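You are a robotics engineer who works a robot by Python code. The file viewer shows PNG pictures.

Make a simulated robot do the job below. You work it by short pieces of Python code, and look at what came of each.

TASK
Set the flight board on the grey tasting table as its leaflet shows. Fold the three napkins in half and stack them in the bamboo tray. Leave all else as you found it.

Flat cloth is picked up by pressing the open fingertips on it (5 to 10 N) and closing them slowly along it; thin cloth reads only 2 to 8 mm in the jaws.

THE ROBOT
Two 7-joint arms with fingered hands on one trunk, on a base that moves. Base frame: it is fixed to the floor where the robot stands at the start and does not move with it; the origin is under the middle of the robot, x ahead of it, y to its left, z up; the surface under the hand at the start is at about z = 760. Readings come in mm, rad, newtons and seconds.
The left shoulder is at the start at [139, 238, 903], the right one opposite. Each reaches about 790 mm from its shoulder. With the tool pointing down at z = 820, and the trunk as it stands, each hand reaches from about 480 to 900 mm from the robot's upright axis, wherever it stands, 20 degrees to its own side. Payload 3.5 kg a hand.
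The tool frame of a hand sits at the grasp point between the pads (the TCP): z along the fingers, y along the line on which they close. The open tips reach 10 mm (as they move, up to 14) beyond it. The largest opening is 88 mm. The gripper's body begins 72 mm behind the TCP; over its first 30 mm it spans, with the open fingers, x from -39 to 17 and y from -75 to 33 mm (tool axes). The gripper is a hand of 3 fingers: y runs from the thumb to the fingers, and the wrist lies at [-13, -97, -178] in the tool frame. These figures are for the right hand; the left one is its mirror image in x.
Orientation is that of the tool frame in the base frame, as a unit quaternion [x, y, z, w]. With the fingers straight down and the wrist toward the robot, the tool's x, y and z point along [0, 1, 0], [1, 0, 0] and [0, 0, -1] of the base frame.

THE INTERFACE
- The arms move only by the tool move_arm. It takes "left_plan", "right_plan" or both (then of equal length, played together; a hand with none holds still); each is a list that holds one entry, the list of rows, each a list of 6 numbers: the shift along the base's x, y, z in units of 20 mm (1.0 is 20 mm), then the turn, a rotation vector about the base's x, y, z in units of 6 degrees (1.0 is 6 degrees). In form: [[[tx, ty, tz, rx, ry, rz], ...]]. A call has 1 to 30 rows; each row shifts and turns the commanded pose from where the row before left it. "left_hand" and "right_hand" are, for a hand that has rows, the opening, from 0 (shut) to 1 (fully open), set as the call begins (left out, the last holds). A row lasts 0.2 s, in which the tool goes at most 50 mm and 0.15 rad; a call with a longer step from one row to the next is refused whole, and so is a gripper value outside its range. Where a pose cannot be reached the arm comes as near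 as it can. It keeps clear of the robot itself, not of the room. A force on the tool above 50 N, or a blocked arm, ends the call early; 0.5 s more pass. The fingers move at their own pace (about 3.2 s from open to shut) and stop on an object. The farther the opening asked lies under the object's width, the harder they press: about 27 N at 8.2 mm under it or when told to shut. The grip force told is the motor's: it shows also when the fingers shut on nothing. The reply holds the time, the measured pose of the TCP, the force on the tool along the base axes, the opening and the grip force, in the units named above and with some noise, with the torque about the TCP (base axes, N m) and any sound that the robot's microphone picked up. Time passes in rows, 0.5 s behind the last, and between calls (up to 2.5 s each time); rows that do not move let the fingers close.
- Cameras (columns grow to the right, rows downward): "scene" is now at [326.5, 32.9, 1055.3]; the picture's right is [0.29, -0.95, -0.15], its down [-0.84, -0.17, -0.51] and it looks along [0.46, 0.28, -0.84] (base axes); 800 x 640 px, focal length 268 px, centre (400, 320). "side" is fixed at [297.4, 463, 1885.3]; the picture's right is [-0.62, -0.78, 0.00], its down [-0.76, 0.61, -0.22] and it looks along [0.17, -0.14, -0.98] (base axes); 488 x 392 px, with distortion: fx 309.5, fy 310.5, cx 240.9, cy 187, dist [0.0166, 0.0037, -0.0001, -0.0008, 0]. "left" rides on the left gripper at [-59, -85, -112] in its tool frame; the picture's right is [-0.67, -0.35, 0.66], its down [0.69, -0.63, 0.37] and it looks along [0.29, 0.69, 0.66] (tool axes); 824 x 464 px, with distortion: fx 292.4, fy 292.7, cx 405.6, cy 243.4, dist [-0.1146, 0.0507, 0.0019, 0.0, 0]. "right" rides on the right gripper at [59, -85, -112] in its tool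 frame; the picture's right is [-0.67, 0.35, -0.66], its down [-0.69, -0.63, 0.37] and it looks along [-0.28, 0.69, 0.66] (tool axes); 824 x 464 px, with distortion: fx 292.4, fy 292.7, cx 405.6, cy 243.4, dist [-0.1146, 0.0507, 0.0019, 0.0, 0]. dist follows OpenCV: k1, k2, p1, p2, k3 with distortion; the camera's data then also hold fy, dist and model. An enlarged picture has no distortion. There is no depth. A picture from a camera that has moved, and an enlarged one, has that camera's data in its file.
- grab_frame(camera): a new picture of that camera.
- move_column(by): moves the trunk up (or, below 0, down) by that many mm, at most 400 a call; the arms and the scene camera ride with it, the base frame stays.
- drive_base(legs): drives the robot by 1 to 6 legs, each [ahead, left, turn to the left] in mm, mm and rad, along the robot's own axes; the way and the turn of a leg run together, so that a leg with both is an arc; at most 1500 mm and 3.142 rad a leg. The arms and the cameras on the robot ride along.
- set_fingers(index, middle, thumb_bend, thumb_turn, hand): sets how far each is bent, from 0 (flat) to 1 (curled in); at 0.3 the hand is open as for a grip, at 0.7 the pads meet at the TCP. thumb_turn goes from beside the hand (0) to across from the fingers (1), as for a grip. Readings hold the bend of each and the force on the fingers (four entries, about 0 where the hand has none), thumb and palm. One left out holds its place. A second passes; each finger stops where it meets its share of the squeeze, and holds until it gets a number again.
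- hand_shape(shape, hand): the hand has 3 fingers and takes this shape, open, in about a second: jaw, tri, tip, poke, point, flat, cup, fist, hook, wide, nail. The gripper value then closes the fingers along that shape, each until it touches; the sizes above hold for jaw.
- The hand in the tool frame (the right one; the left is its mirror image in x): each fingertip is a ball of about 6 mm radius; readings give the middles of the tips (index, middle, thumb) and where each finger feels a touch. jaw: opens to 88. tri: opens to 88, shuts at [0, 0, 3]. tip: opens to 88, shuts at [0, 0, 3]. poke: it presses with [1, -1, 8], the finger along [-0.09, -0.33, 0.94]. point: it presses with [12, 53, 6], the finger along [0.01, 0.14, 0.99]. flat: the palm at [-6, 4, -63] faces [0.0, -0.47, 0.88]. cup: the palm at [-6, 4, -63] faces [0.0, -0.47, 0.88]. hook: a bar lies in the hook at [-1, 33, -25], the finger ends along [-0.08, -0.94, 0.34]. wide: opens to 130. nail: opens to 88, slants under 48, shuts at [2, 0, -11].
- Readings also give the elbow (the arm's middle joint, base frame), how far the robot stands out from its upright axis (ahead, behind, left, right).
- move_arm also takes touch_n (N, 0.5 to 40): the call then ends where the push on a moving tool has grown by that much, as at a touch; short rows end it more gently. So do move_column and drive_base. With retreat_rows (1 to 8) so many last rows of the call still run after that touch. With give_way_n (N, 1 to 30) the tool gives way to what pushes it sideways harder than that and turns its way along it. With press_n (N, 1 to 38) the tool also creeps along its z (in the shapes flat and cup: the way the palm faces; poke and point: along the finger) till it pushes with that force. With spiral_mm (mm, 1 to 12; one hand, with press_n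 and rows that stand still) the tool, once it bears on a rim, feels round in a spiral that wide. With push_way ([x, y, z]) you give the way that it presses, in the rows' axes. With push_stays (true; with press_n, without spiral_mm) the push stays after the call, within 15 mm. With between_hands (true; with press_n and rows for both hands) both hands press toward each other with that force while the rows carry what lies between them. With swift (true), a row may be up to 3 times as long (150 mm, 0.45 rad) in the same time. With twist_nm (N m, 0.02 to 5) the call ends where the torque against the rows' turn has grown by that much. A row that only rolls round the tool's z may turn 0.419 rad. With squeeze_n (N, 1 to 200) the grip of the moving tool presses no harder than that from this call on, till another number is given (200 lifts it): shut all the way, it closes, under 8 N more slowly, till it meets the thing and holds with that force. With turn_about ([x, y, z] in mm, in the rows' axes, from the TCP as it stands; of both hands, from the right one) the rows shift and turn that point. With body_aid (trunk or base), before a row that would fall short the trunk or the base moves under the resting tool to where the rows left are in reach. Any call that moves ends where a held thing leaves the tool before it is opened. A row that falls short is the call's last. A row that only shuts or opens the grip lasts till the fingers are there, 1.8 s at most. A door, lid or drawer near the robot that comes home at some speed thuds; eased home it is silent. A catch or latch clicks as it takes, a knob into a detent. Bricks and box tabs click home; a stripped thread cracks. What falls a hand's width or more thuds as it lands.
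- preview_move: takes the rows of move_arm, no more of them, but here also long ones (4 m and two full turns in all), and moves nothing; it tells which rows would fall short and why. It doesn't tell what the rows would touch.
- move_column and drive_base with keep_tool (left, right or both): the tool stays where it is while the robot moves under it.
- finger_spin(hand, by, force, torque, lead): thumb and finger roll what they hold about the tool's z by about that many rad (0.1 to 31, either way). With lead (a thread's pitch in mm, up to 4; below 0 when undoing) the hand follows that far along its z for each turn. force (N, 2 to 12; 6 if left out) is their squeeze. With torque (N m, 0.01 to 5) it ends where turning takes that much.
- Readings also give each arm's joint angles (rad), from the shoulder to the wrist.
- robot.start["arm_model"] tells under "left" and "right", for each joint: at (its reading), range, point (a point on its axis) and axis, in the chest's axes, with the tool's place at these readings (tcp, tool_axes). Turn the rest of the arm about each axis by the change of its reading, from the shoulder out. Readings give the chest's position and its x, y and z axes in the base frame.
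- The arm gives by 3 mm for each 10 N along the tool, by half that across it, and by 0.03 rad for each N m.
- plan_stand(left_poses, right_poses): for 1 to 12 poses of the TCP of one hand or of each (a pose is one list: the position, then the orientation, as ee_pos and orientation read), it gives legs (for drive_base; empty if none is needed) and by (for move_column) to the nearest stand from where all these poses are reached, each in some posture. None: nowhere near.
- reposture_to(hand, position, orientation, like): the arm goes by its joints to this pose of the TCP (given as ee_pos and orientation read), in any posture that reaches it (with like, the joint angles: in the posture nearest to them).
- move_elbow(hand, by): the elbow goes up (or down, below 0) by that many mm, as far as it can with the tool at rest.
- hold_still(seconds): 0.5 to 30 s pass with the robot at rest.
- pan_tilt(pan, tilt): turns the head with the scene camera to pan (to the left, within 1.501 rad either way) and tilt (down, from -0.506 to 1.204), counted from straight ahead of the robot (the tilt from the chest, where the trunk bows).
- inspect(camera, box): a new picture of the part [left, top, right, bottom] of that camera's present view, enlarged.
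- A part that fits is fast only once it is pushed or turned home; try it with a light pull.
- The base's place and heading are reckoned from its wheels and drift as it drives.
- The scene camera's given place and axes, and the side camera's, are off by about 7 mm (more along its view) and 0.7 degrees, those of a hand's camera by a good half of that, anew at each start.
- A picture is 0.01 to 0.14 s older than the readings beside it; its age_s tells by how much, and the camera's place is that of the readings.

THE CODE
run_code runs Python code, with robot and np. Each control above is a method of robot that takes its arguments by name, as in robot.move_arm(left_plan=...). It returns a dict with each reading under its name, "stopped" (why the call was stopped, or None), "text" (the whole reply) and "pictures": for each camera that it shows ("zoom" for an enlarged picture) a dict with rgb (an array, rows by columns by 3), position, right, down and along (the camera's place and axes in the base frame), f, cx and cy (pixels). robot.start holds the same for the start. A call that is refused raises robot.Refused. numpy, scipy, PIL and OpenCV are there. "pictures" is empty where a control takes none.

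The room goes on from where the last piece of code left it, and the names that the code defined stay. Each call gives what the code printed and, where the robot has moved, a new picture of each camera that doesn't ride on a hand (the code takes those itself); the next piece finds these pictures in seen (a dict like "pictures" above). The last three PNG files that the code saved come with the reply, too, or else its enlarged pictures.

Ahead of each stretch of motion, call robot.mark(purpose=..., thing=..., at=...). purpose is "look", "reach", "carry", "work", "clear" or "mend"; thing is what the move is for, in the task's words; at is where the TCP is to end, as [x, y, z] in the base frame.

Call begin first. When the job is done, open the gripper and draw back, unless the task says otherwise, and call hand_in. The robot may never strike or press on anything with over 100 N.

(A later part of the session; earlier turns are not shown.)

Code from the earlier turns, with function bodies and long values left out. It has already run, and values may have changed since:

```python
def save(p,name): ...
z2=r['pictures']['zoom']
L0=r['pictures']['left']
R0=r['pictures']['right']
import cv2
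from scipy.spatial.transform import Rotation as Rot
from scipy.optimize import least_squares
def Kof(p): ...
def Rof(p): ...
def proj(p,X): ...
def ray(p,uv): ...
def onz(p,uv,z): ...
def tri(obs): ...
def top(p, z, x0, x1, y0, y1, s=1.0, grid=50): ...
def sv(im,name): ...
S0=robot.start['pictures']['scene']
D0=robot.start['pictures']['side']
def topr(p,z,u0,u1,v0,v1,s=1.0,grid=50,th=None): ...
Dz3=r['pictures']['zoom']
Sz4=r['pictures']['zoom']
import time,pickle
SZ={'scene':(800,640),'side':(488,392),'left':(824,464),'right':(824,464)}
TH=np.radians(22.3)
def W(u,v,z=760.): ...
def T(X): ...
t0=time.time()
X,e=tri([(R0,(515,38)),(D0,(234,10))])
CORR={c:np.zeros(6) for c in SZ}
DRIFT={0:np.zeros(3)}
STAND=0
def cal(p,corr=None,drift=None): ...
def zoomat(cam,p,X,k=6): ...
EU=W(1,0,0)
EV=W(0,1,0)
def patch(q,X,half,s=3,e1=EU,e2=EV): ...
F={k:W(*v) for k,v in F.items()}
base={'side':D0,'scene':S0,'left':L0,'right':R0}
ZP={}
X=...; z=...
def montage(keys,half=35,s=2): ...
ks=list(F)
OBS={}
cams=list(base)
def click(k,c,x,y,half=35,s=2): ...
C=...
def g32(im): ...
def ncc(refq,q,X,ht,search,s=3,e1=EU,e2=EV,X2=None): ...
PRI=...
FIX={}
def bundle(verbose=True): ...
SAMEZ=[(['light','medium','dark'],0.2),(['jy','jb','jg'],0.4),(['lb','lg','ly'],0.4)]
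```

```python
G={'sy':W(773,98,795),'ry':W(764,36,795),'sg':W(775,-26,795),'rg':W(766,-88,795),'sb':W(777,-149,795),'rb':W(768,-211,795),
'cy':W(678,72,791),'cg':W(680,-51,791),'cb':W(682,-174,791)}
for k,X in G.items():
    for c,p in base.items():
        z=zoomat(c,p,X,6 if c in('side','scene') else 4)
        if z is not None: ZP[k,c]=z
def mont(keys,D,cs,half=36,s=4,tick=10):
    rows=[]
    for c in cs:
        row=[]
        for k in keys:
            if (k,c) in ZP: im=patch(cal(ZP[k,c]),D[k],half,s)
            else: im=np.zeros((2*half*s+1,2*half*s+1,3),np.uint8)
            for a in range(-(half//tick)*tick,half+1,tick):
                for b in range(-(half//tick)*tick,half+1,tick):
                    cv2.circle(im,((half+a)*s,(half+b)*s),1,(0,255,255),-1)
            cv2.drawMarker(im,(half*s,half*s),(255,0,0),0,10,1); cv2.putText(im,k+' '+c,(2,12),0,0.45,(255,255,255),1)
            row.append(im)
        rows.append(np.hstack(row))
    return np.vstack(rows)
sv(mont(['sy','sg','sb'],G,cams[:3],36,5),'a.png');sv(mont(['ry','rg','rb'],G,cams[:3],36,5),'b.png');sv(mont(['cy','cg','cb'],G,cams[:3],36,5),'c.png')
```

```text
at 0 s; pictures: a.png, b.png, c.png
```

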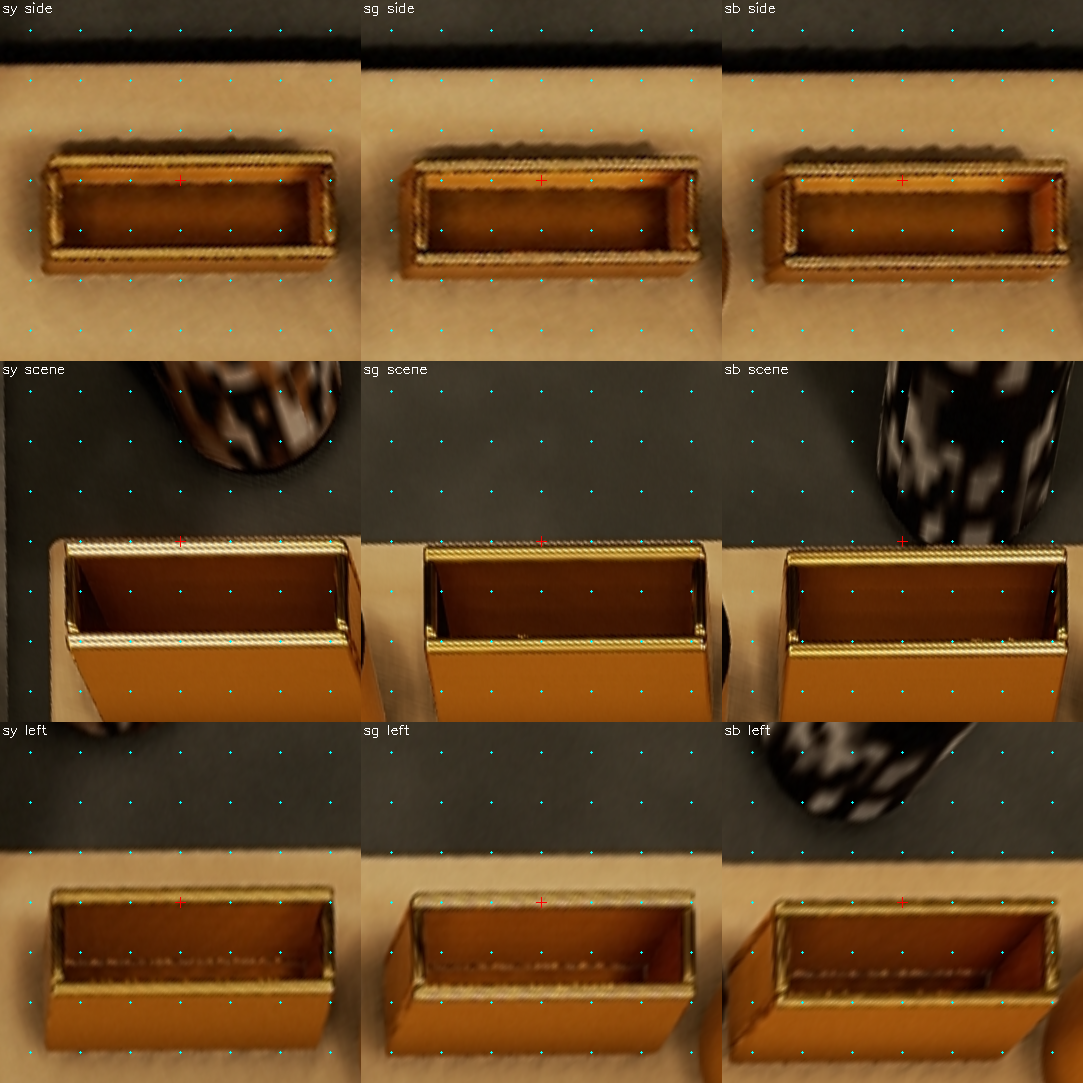

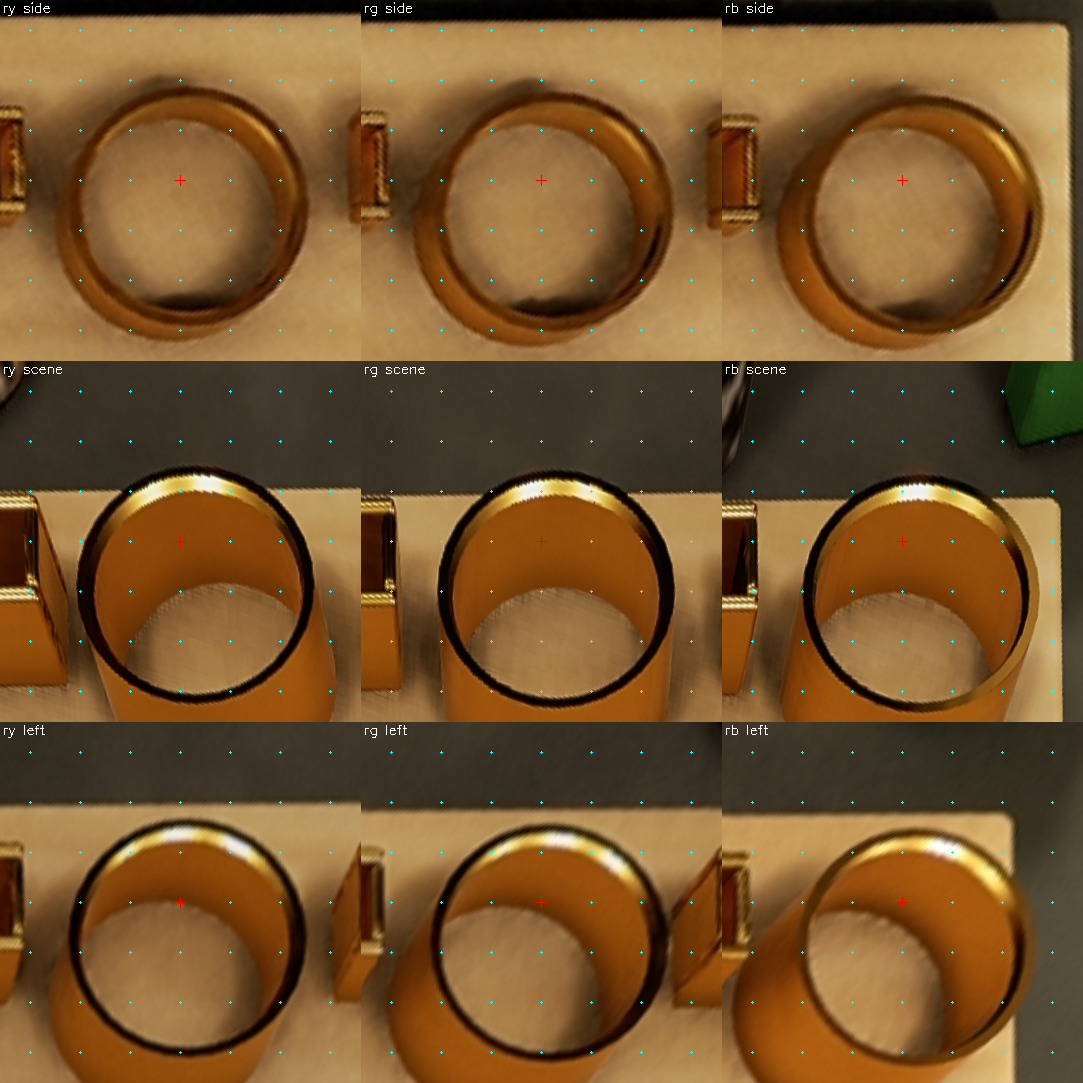

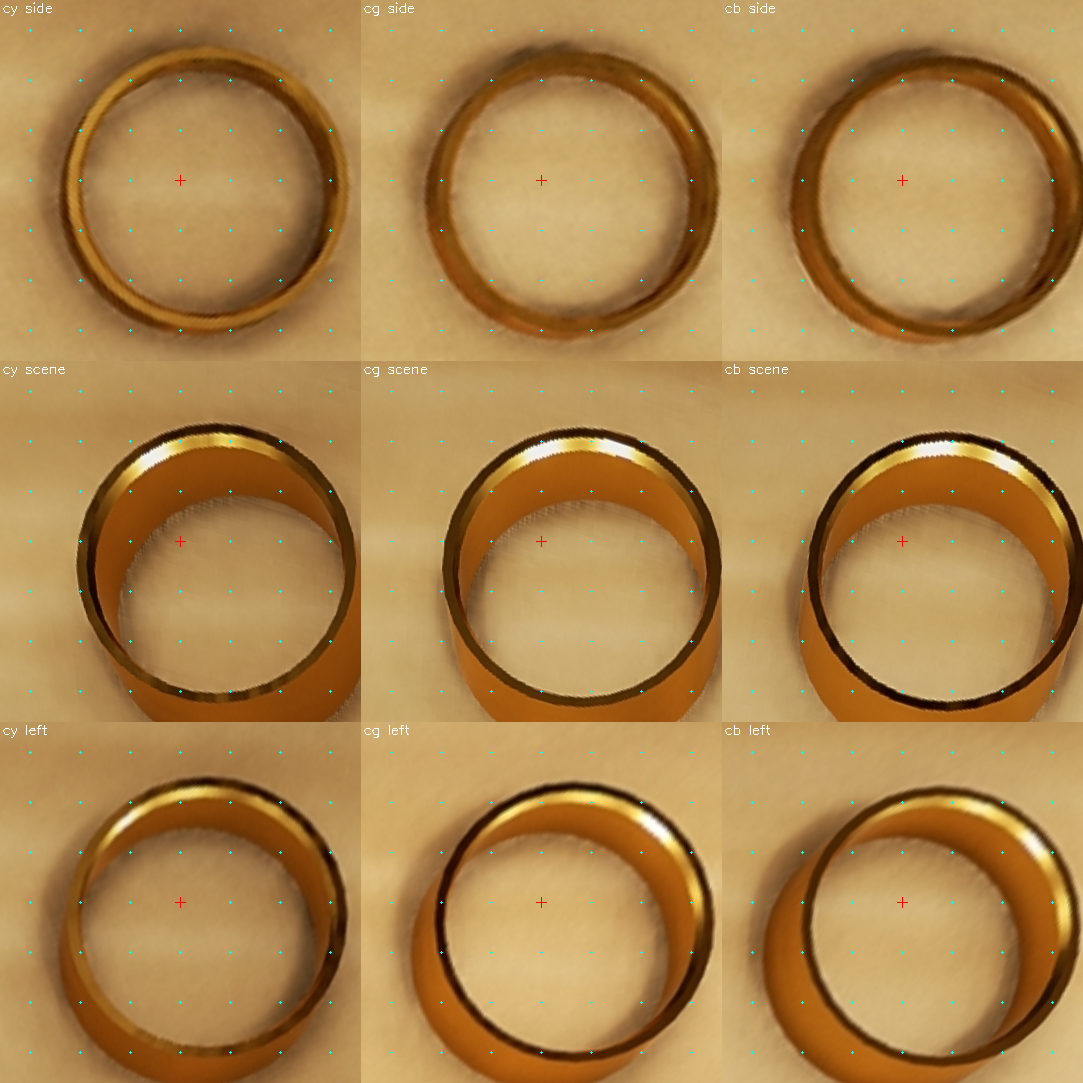

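```python
def click2(k,D,keys,cs,c,x,y,half=36,s=5):
    n=2*half*s+1; i=keys.index(k); j=cs.index(c)
    P=D[k]-(y-j*n-half*s)/s*EU-(x-i*n-half*s)/s*EV
    OBS[k,c]=(ZP[k,c],proj(cal(ZP[k,c]),P))
C={'sy':[(192,206),(207,594),(193,941)],'sg':[(557,211),(566,599),(554,946)],'sb':[(926,215),(928,603),(917,953)],
'ry':[(189,205),(196,585),(188,937)],'rg':[(555,210),(557,589),(551,943)],'rb':[(925,214),(922,594),(917,948)],
'cy':[(208,188),(217,563),(208,917)],'cg':[(577,193),(582,567),(574,922)],'cb':[(946,196),(949,571),(941,926)]}
for k,l in C.items():
    F[k]=G[k].copy()
    for c,xy in zip(cams,l): click2(k,G,[k[0]+q for q in 'ygb'],cams,c,*xy)
SAMEZ+=[(['sy','sg','sb'],0.2),(['ry','rg','rb'],0.2),(['cy','cg','cb'],0.2)]
bundle()
for k in F: print(k,T(F[k]))
G.update({'ky':W(338,22,835),'kg':W(866,-268,835),'kb':W(880,-400,835),'uy':W(630,408,825),'ug':W(622,197,825),'ub':W(458,-455,825)})
for k in ['ky','kg','kb','uy','ug','ub']:
    for c,p in base.items():
        z=zoomat(c,p,G[k]-[0,0,25],6 if c in('side',) else 4)
        if z is not None: ZP[k,c]=z
sv(mont(['ky','kg','kb'],G,cams,45,3),'a.png');sv(mont(['uy','ug','ub'],G,cams,45,3),'b.png')
```

```text
side [0.13, 0.16, -0.18] [ 4.5  0.3 -1.2]
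scene [0.3, 0.48, 0.02] [-1.8  3.7  0.8]
left [-0.01, -0.09, -0.14] [-1.2 -1.1  4.9]
right [-0.18, -0.14, 0.11] [ 0.3  0.2 -1.8]
rms 0.24 []
light [624.1  74.1 781.6]
medium [625.6 -49.5 781.6]
dark [ 627.3 -172.2  781.6]
t_fl [565.7   3.8 762.1]
t_fr [ 568.2 -244.8  762.2]
t_nl [313.8   3.4 761.7]
t_nr [ 316.6 -243.8  764.5]
o_fl [569.4 281.9 762.9]
o_fr [558.8  33.5 762.1]
o_nr [307.   46.3 761.5]
w_fl [550. 584. 761.]
w_fr [565.  327.  761.5]
tray [ 676.7 -416.8  766.8]
jy [867.2 104.1 820.6]
jb [ 853.6 -171.2  820.8]
jg [ 496.3 -285.5  820.8]
lb [615.8 284.8 792.1]
lg [616.7 518.4 792.1]
ly [ 400.5 -319.5  792.1]
sy [768.3  94.7 792.1]
sg [769.4 -30.4 792.1]
sb [ 770.5 -155.2  792. ]
ry [759.1  33.6 793.2]
rg [760.1 -91.6 793.2]
rb [ 761.2 -216.5  793.2]
cy [676.5  65.7 789.2]
cg [677.6 -59.1 789.2]
cb [ 678.9 -184.1  789.2]
at 0 s; pictures: a.png, b.png
```

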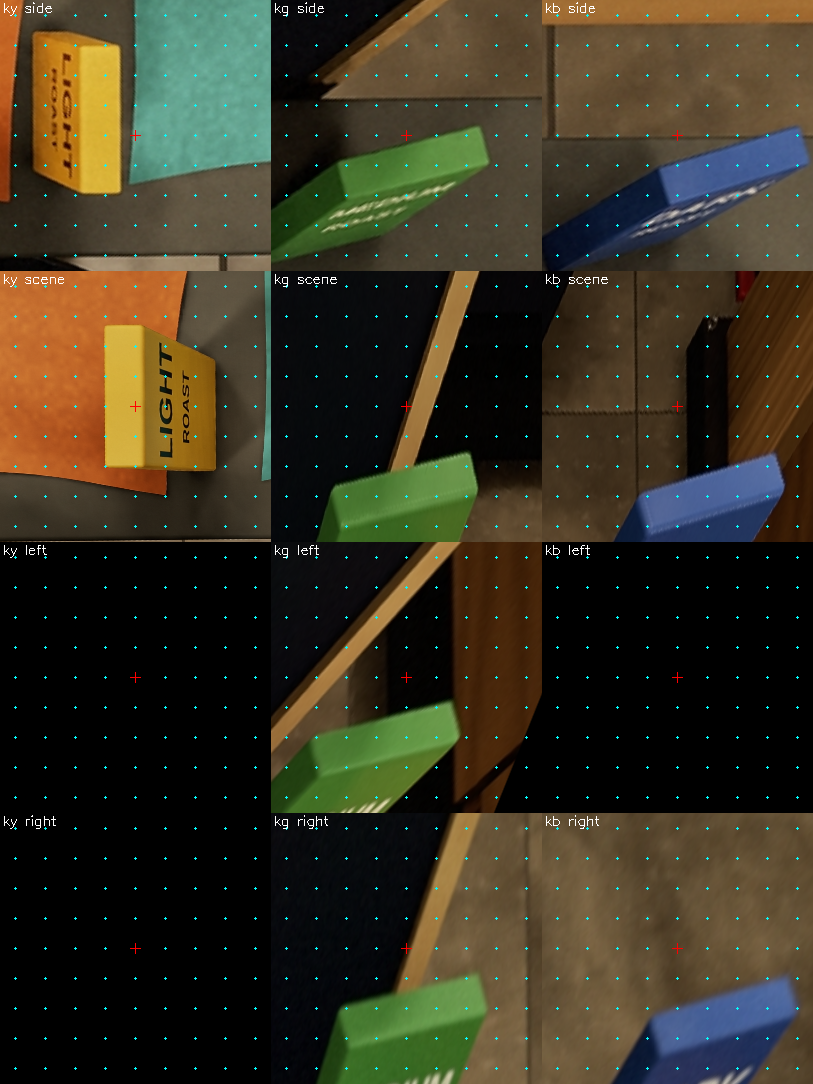

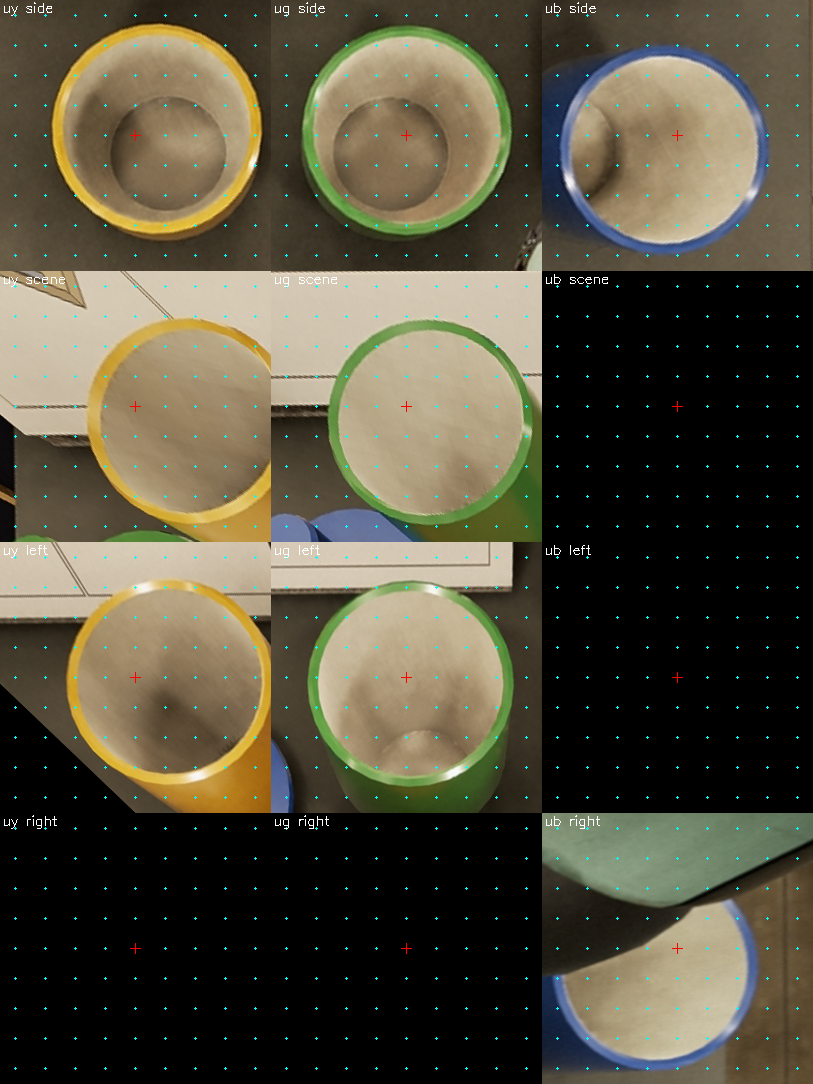

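```python
C={'ky':dict(side=(101,119),scene=(123.5,396)),'kg':dict(side=(413.5,162),scene=(405,487),left=(385,736),right=(412.5,1008)),
'kb':dict(side=(734,164),scene=(711.5,491),right=(723.5,1013)),
'uy':dict(side=(157,129),scene=(190,421),left=(171,682)),'ug':dict(side=(407,130),scene=(430,422),left=(411,683)),'ub':dict(side=(665,150),right=(654,967))}
for k,d in C.items():
    F[k]=G[k].copy()
    for c,xy in d.items(): click2(k,G,[k[0]+q for q in 'ygb'],cams,c,*xy,half=45,s=3)
SAMEZ+=[(['ky','kg','kb'],0.3),(['uy','ug','ub'],0.3)]
bundle()
for k in F: print(k,T(F[k]))
sv(mont(['ky','kg','kb'],F,cams[:2],36,6),'a.png')
save(ZP['ug','scene'],'b.png'); save(zoomat('scene',S0,W(616,285,775),6),'c.png')
```

```text
side [0.13, 0.15, -0.17] [ 4.5  0.2 -1.4]
scene [0.31, 0.43, 0.01] [-1.8  3.9  0.9]
left [-0.0, -0.1, -0.14] [-1.  -1.2  4.9]
right [-0.14, -0.2, 0.18] [ 0.2 -0.  -2. ]
rms 0.23 []
light [624.1  73.9 781.1]
medium [625.6 -49.8 781.1]
dark [ 627.4 -172.6  781.1]
t_fl [565.6   3.5 761.6]
t_fr [ 568.2 -245.3  761.6]
t_nl [313.7   3.2 761.6]
t_nr [ 316.3 -245.   762.5]
o_fl [569.4 281.9 762.4]
o_fr [558.8  33.2 761.7]
o_nr [306.9  46.1 761.4]
w_fl [550. 584. 761.]
w_fr [565. 327. 761.]
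tray [ 676.8 -417.5  766.4]
jy [867.4 103.9 820.1]
jb [ 853.8 -171.6  820.3]
jg [ 496.4 -286.1  820.3]
lb [615.9 284.6 791.5]
lg [616.9 518.4 791.4]
ly [ 400.4 -320.1  791.4]
sy [768.5  94.5 791.5]
sg [769.6 -30.7 791.5]
sb [ 770.7 -155.7  791.5]
ry [759.2  33.3 792.7]
rg [760.2 -91.9 792.7]
rb [ 761.4 -217.   792.7]
cy [676.6  65.5 788.7]
cg [677.7 -59.4 788.7]
cb [ 679.  -184.5  788.7]
ky [342.4  30.6 825.6]
kg [ 860.8 -275.6  825.6]
kb [ 874.2 -425.7  825.6]
uy [633.  401.1 818.7]
ug [624.6 195.9 818.7]
ub [ 453.1 -455.6  818.7]
at 0 s; pictures: a.png, b.png, c.png
```

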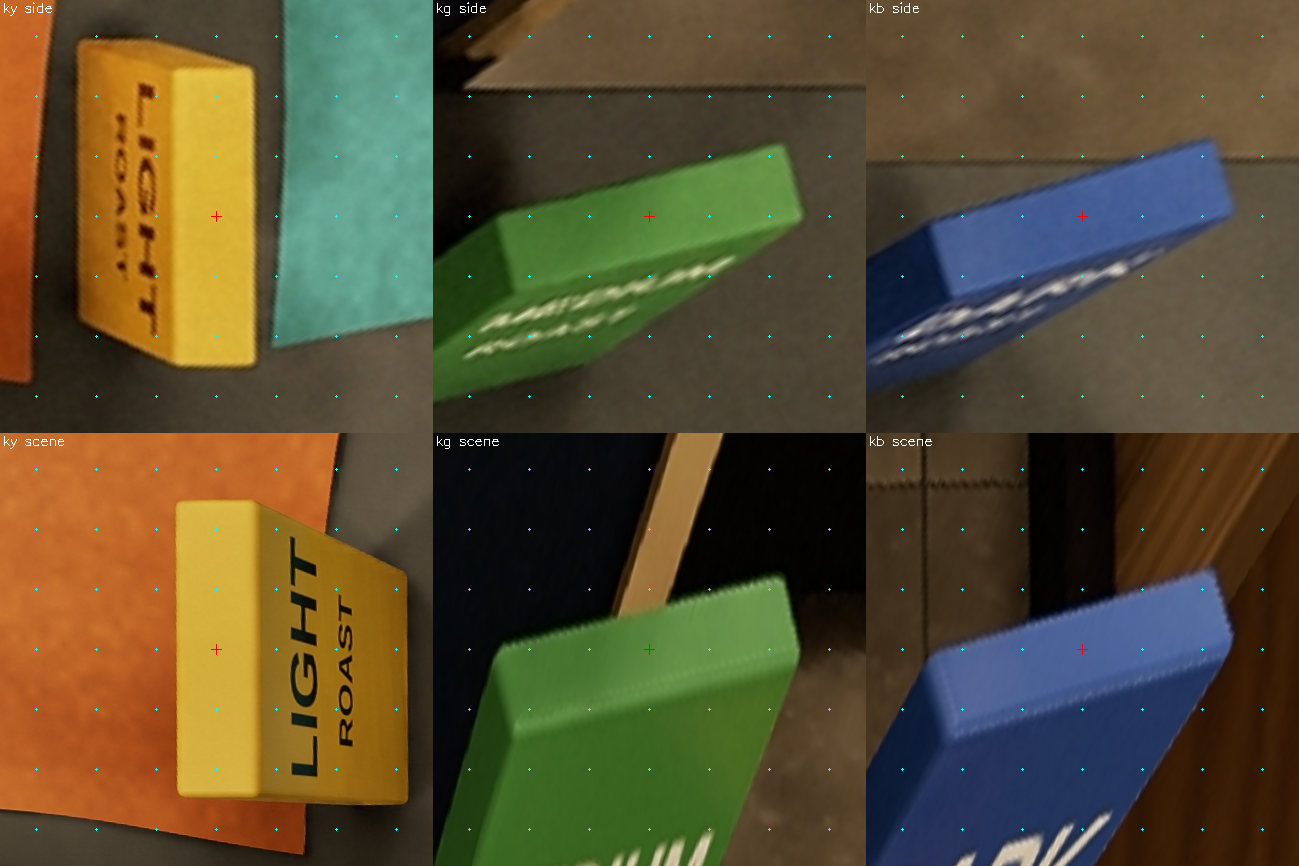

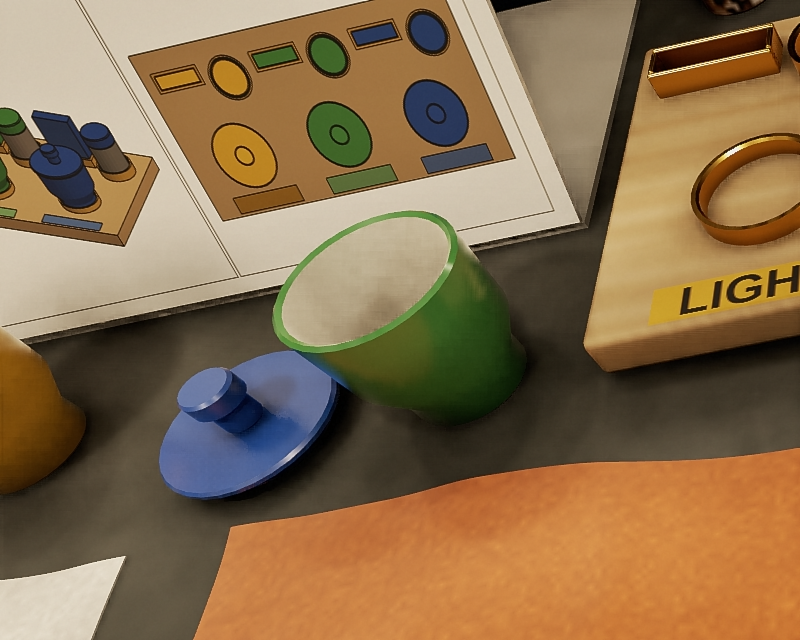

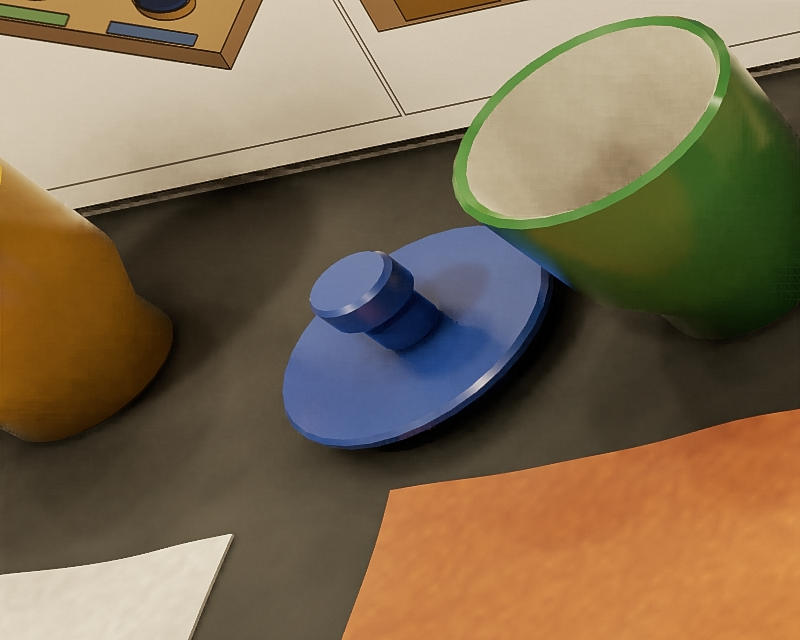

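```python
r=robot.inspect(camera='side',box=[260,130,480,340]); save(r['pictures']['zoom'],'a.png')
r=robot.inspect(camera='scene',box=[270,440,600,640]); save(r['pictures']['zoom'],'b.png')
R_DOWN=np.array([[0,1,0],[1,0,0],[0,0,-1.]]).T
def ori(yaw_t,pitch=0,roll=0):
    # yaw (deg, table frame) of tool y; pitch>0: fingers lean toward +tool y ; roll: about tool y
    return Rot.from_euler('z',np.radians(yaw_t)+TH)*Rot.from_matrix(R_DOWN)*Rot.from_euler('x',-np.radians(pitch))*Rot.from_euler('y',np.radians(roll))
print(ori(-22.3,20).as_matrix().round(2).tolist())
def P7(X,R_): return [float(a) for a in X]+[float(a) for a in R_.as_quat()]
def ps(l=None,r=None):
    kw={}
    if l: kw['left_poses']=l
    if r: kw['right_poses']=r
    o=robot.plan_stand(**kw); return o['text']
dz=np.array([0,0,-12.])
print('kb',ps(r=[P7(F['kb']+dz,ori(16.7))]))
print('kg',ps(r=[P7(F['kg']+dz,ori(14.2))]))
print('ky L',ps(l=[P7(F['ky']+dz,ori(-90))]))
print('ky R',ps(r=[P7(F['ky']+dz,ori(90))]))
print('jy L',ps(l=[P7(F['jy']+dz,ori(0))]))
print('jb R',ps(r=[P7(F['jb']+dz,ori(0))]))
print('ly R',ps(r=[P7(F['ly'],ori(0))]))
print('sy L',ps(l=[P7(F['sy']+[0,0,60],ori(0))]))
print('sb R',ps(r=[P7(F['sb']+[0,0,60],ori(0))]))
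```

```text
[[0.0, 0.94, 0.34], [1.0, 0.0, 0.0], [0.0, 0.34, -0.94]]
kb legs: [[150.0, -225.0, 0.0], [0.0, 0.0, 1.047]]
by: 0.0
kg legs: [[75.0, 75.0, 0.0], [0.0, 0.0, 0.524]]
by: 0.0
ky L legs: []
by: 200.0
ky R legs: []
by: 0.0
jy L legs: [[75.0, 0.0, 0.0]]
by: 0.0
jb R legs: [[75.0, 75.0, 0.0], [0.0, 0.0, 0.524]]
by: 0.0
ly R legs: []
by: 0.0
sy L legs: []
by: 0.0
sb R legs: [[75.0, 75.0, 0.0], [0.0, 0.0, 0.262]]
by: 0.0
at 0 s; pictures: scene, side, a.png, b.png
```

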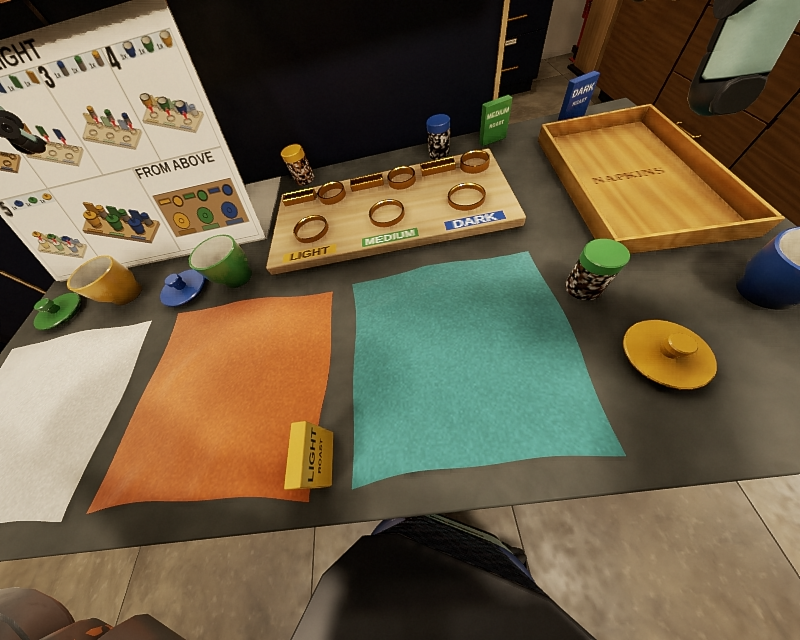

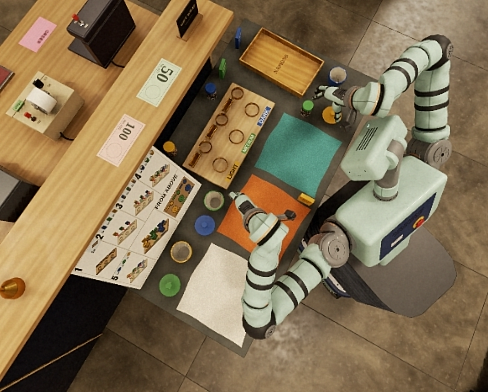

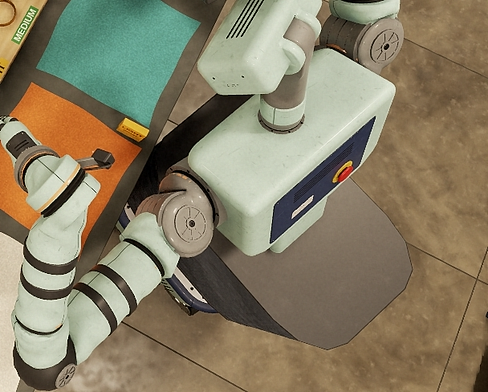

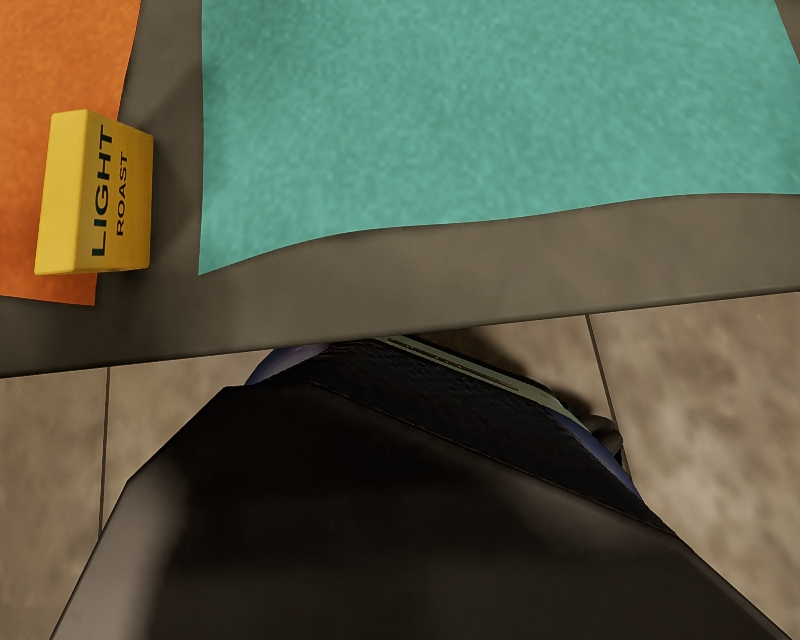

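```python
za=robot.inspect(camera='side',box=[260,130,480,340])['pictures']['zoom']; za['cam']='side'
zb=robot.inspect(camera='scene',box=[270,440,600,640])['pictures']['zoom']; zb['cam']='scene'
for z in [300,400,500,600,700]:
    print(z,[onz(cal(za),uv,z)[:2] for uv in [(411,262),(411,288),(352,343),(330,349),(295,341)]],[onz(cal(zb),uv,z)[:2] for uv in [(224,388),(310,383),(670,533),(130,482)]])
print('chest top',[onz(cal(za),uv,1000) for uv in [(190,150),(258,195),(388,82),(335,62)]])
print('table edge',T(onz(cal(zb),[(10,377),(790,293)],760)))
AM=robot.start['arm_model']
def fk(side,q,chest=None,links=False):
    m=AM[side]; Rm=np.eye(3); t=np.zeros(3); pts=[]
    for i in range(7):
        a=np.array(m['axis'][i]); a=a/np.linalg.norm(a); p=np.array(m['point'][i])
        pts.append(Rm@p+t)
        Ri=Rot.from_rotvec(a*(q[i]-m['at'][i])).as_matrix()
        t=t+Rm@(p-Ri@p); Rm=Rm@Ri
    X=Rm@np.array(m['tcp'])+t; Rt=Rm@np.array(m['tool_axes']).T
    cp,cR=chest
    if links: return cp+cR@X,cR@Rt,np.array([cp+cR@p for p in pts])
    return cp+cR@X,cR@Rt
st=robot.start
CH0=(np.array(st['chest position']),np.array(st['chest axes']).T)
print(fk('left',st['left_joint angles'],CH0,True))
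print(fk('right',st['right_joint angles'],CH0,True))
```

```text
300 [array([-415. , -317.2]), array([-460.2, -268.5]), array([-458.9,  -50.8]), array([-434. ,    3.5]), array([-364.5,   59.7])] [array([158.1, 203.2]), array([187.3, 126.5]), array([ 188.5, -177.3]), array([ 68.4, 262.2])]
400 [array([-370.3, -268.2]), array([-412.6, -222.6]), array([-411.4,  -18.6]), array([-388.1,   32.3]), array([-323.,   85.])] [array([180. , 180.8]), array([205.4, 114.2]), array([ 206.4, -149.2]), array([102.2, 231.9])]
500 [array([-325.6, -219.2]), array([-365.1, -176.7]), array([-364. ,   13.6]), array([-342.2,   61. ]), array([-281.5,  110.2])] [array([202. , 158.3]), array([223.4, 102. ]), array([ 224.3, -121.1]), array([136. , 201.6])]
600 [array([-280.9, -170.2]), array([-317.5, -130.8]), array([-316.5,   45.8]), array([-296.3,   89.8]), array([-239.9,  135.4])] [array([223.9, 135.9]), array([241.5,  89.7]), array([242.2, -93. ]), array([169.9, 171.3])]
700 [array([-236.2, -121.3]), array([-270. ,  -84.9]), array([-269. ,   77.9]), array([-250.4,  118.6]), array([-198.4,  160.6])] [array([245.8, 113.4]), array([259.5,  77.5]), array([260. , -64.9]), array([203.7, 141.1])]
chest top [array([ 223.9,  167. , 1000. ]), array([ 109.2,  133.3, 1000. ]), array([ 109. , -149.1, 1000. ]), array([ 184.3, -107.7, 1000. ])]
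table edge [[ 286.8   79.   760. ]
 [ 289.3 -208.4  760. ]]
(array([ 388.3,  366. , 1000.9]), array([[ 0.,  1.,  0.],
       [ 1., -0.,  0.],
       [ 0.,  0., -1.]]), array([[ 149. ,  173. ,  889.3],
       [ 138.7,  238.2,  903.1],
       [ 131.1,  326. ,  922.9],
       [ 130. ,  527.1,  992.5],
       [ 185.7,  494.8, 1063.6],
       [ 291. ,  378.6, 1178.4],
       [ 324.3,  378.7, 1134.6]]))
(array([ 471.1,  -15.8, 1017.6]), array([[ 0.,  1.,  0.],
       [ 1., -0.,  0.],
       [ 0.,  0., -1.]]), array([[ 149. , -173. ,  889.3],
       [ 173.5, -229.1,  917.5],
       [ 237.7, -259.4,  973.3],
       [ 389.9, -303.8, 1115.2],
       [ 398.6, -216.8, 1154.8],
       [ 373.9,  -28.3, 1195.3],
       [ 407.1,  -28.4, 1151.4]]))
at 0 s; pictures: 138_zoom.png, 139_zoom.png
```

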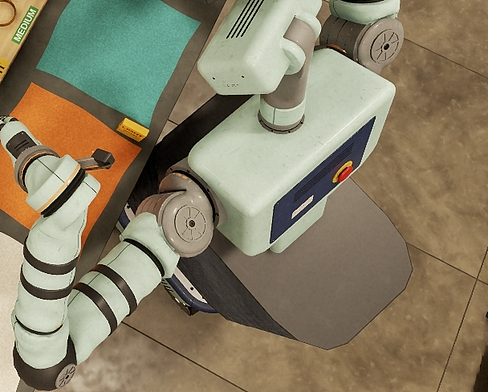

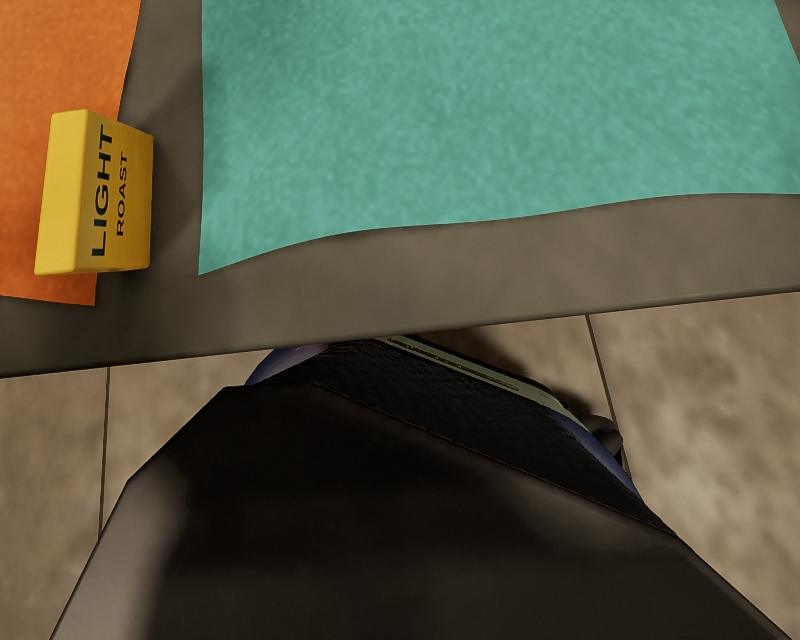

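```python
def zbox(cam,box):
    z=robot.inspect(camera=cam,box=box)['pictures']['zoom']; z['cam']=cam; z['stand']=STAND; return z
def draw_pts(z,pts,col=(255,0,0)):
    im=np.ascontiguousarray(z['rgb']).astype(np.uint8).copy()
    for P in pts:
        u=proj(cal(z),P)
        if abs(u).max()<5000: cv2.drawMarker(im,(int(u[0]),int(u[1])),col,0,12,1)
    return im
zl=zbox('side',[205,180,335,345]); X,Rt,Lk=fk('left',st['left_joint angles'],CH0,True)
zr=zbox('side',[305,20,470,170]); X2,Rt2,Lk2=fk('right',st['right_joint angles'],CH0,True)
sv(np.hstack([cv2.resize(draw_pts(zl,list(Lk)+[X]),None,fx=1.6,fy=1.6),cv2.resize(draw_pts(zr,list(Lk2)+[X2]),None,fx=1.6,fy=1.6)]),'a.png')
print(zl['f'],zr['f'])
zc=zbox('left',[150,0,480,290]); save(zc,'b.png')
zd=zbox('right',[380,0,560,130]); save(zd,'c.png')
```

```text
740.2 815.1
at 0 s; pictures: a.png, b.png, c.png
```

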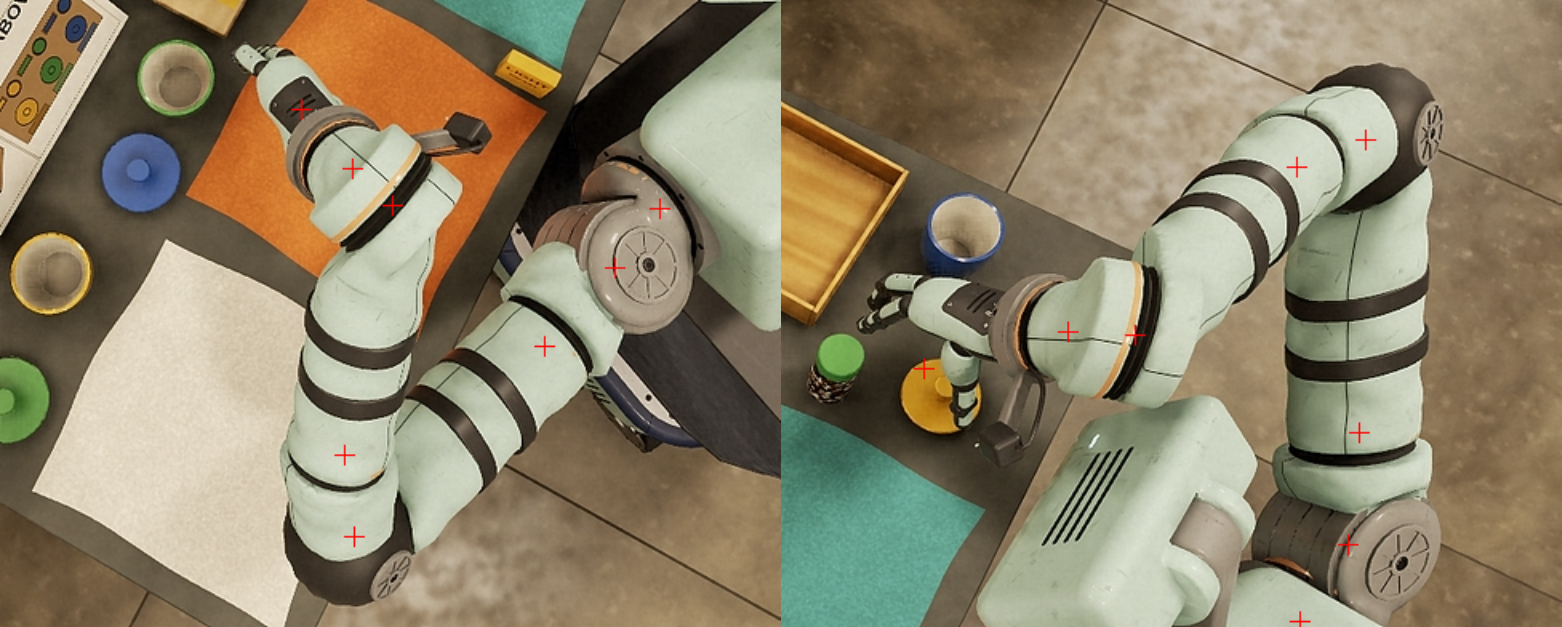

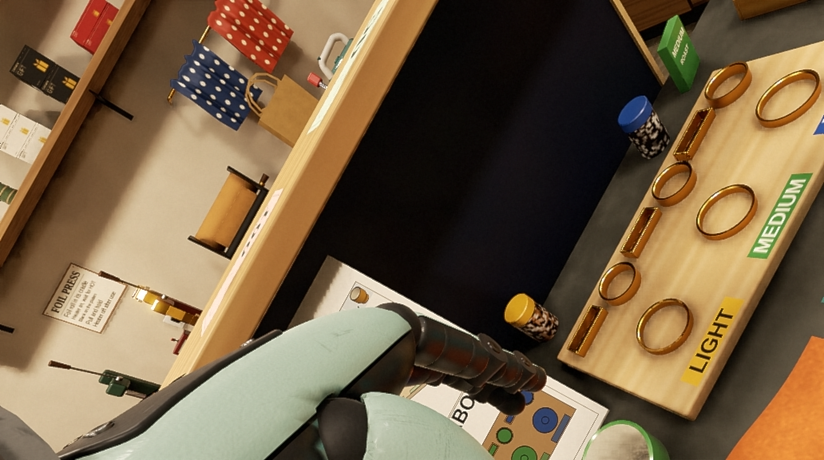

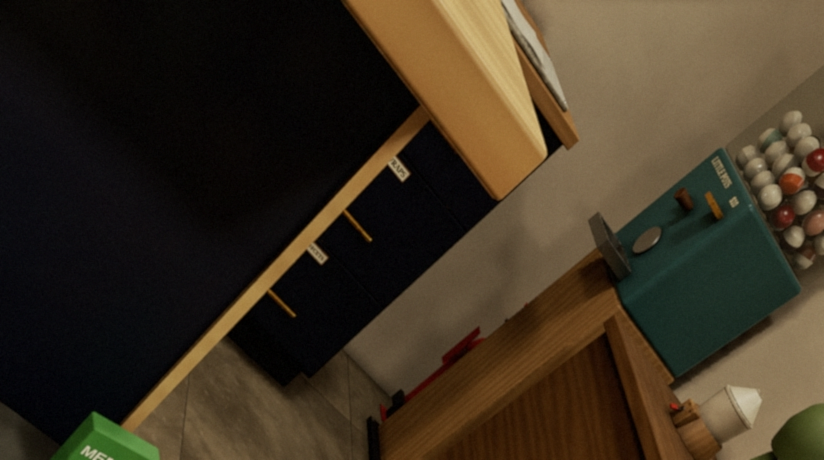

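```python
def onplane(p,uv,P0,n):
    d=ray(p,uv)[0]; t=((P0-p['position'])@n)/(d@n); return p['position']+t*d
X,e=tri([(cal(zd),(546,156)),(cal(Dz3),(200,7))]); print('counter top corner',T(X),e)
print('lower',T(onplane(cal(zd),(498,200),X,EU)))
print('left-cam lower edge',[T(onplane(cal(zc),uv,X,EU)) for uv in [(436,0),(255,333)]])
Xb=onz(cal(zc),(608,410),766); print('leaflet bottom right',T(Xb), 'top right',T(onplane(cal(zc),(330,256),Xb,EV)))
print('leaflet side',T(onz(cal(z2|{'cam':'side'}),[(395,114),(248,365)],766)))
print('wall post',T(onplane(cal(zd),(415,112),W(0,-280),EV)),T(onplane(cal(zd),(122,425),W(0,-280),EV)))
print('table far',T(onz(cal(Dz3),[(241,13),(117,208)],760)), 'floor corner', T(onz(cal(Dz3),[(117,206)],0)))
print('tray top',T(onz(cal(Dz3),[(314,48),(221,173),(468,322)],795)))
Sz4['cam']='scene'
for a,b in [((314,48),(536,114)),((221,173),(340,150)),((470,316),(470,357))]:
    X,e=tri([(cal(Dz3),a),(cal(Sz4),b)]); print('tray corner',T(X),e)
```

```text
Traceback (most recent call last):
  File "code14", line 4, in <module>
    X,e=tri([(cal(zd),(546,156)),(cal(Dz3),(200,7))]); print('counter top corner',T(X),e)
                                  ~~~^^^^^
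  File "code6", line 6, in cal
    c=CORR[p['cam']] if corr is None else corr
           ~^^^^^^^
KeyError: 'cam'
at 0 s; pictures: none, as the robot has not moved
```

```python
Dz3['cam']='side'; Sz4['cam']='scene'; z2['cam']='side'
X,e=tri([(cal(zd),(546,156)),(cal(Dz3),(200,7))]); print('counter top corner',T(X),e)
print('lower',T(onplane(cal(zd),(498,200),X,EU)))
print('left-cam lower edge',[T(onplane(cal(zc),uv,X,EU)) for uv in [(436,0),(255,333)]])
Xb=onz(cal(zc),(608,410),766); print('leaflet bottom right',T(Xb), 'top right',T(onplane(cal(zc),(330,256),Xb,EV)))
print('leaflet side',T(onz(cal(z2),[(395,114),(248,365)],766)))
print('wall post',T(onplane(cal(zd),(415,112),W(0,-280),EV)),T(onplane(cal(zd),(122,425),W(0,-280),EV)))
print('table far',T(onz(cal(Dz3),[(241,13),(117,208)],760)), 'floor corner', T(onz(cal(Dz3),[(117,206)],0)))
for a,b in [((314,48),(536,114)),((221,173),(340,150)),((470,316),(470,357))]:
    X,e=tri([(cal(Dz3),a),(cal(Sz4),b)]); print('tray corner',T(X),e)
```

```text
counter top corner [ 811.4 -298.8 1074.1] [[-9.3, -3.8], [3.5, -4.4]]
lower [ 811.4 -302.5 1053.9]
left-cam lower edge [array([ 811.4,  -52.8, 1053.7]), array([ 811.4,  243.8, 1051.7])]
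leaflet bottom right [703.3 161.3 766. ] top right [ 902.2  161.3 1015.6]
leaflet side [[705.9 156.1 766. ]
 [701.8 581.4 766. ]]
wall post [ 893.9 -280.  1034.7] [ 895.7 -280.   808.8]
table far [[ 911.  -543.6  760. ]
 [ 909.7 -278.   760. ]] floor corner [[1224.1 -680.5    0. ]]
tray corner [ 812.4 -520.4  789.8] [[-0.1, 0.1], [0.2, -0.1]]
tray corner [ 825.8 -347.1  789.4] [[-0.1, 0.2], [0.2, -0.1]]
tray corner [ 535.6 -327.5  789.8] [[0.1, -0.1], [-0.4, 0.1]]
at 0 s; pictures: none, as the robot has not moved
```

```python
ze=zbox('side',[190,0,272,66]); save(ze,'a.png')
```

```text
at 0 s; pictures: a.png
```

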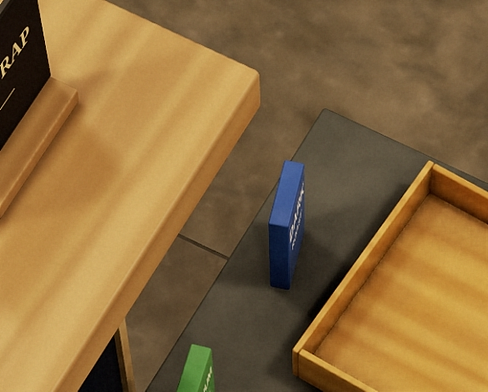

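```python
X,e=tri([(cal(zd),(546,156)),(cal(ze),(258,72))]); print('counter top corner',T(X),e)
X,e=tri([(cal(zd),(498,201)),(cal(ze),(261,104))]); print('counter low corner',T(X),e)
print('left-cam lower edge',[T(onplane(cal(zc),uv,X,EU)) for uv in [(436,0),(255,333)]])
print('side lower edge',T(onz(cal(ze),[(261,104),(70,392)],X[2])))
print('wall',T(onz(cal(ze),(124,318),1050)), T(onplane(cal(zd),(415,112),W(0,-300),EV)),T(onplane(cal(zd),(122,425),W(0,-300),EV)))
X,e=tri([(cal(zd),(300,255)),(cal(ze),(128,360))]); print('post',T(X),e)
```

```text
counter top corner [ 821.1 -307.3 1074.8] [[0.6, 0.2], [-0.3, 0.4]]
counter low corner [ 820.4 -307.5 1052.4] [[1.4, 0.6], [-0.8, 1.1]]
left-cam lower edge [array([ 820.4,  -57.7, 1052.5]), array([ 820.4,  245.5, 1050.4])]
side lower edge [[ 820.4 -308.3 1052.4]
 [ 821.9 -113.6 1052.4]]
wall [ 820.3 -164.8 1050. ] [ 953.4 -300.  1023.9] [ 955.4 -300.   771.9]
post [ 846.1 -235.8  958.1] [[-71.0, -31.9], [35.5, -55.5]]
at 0 s; pictures: none, as the robot has not moved
```

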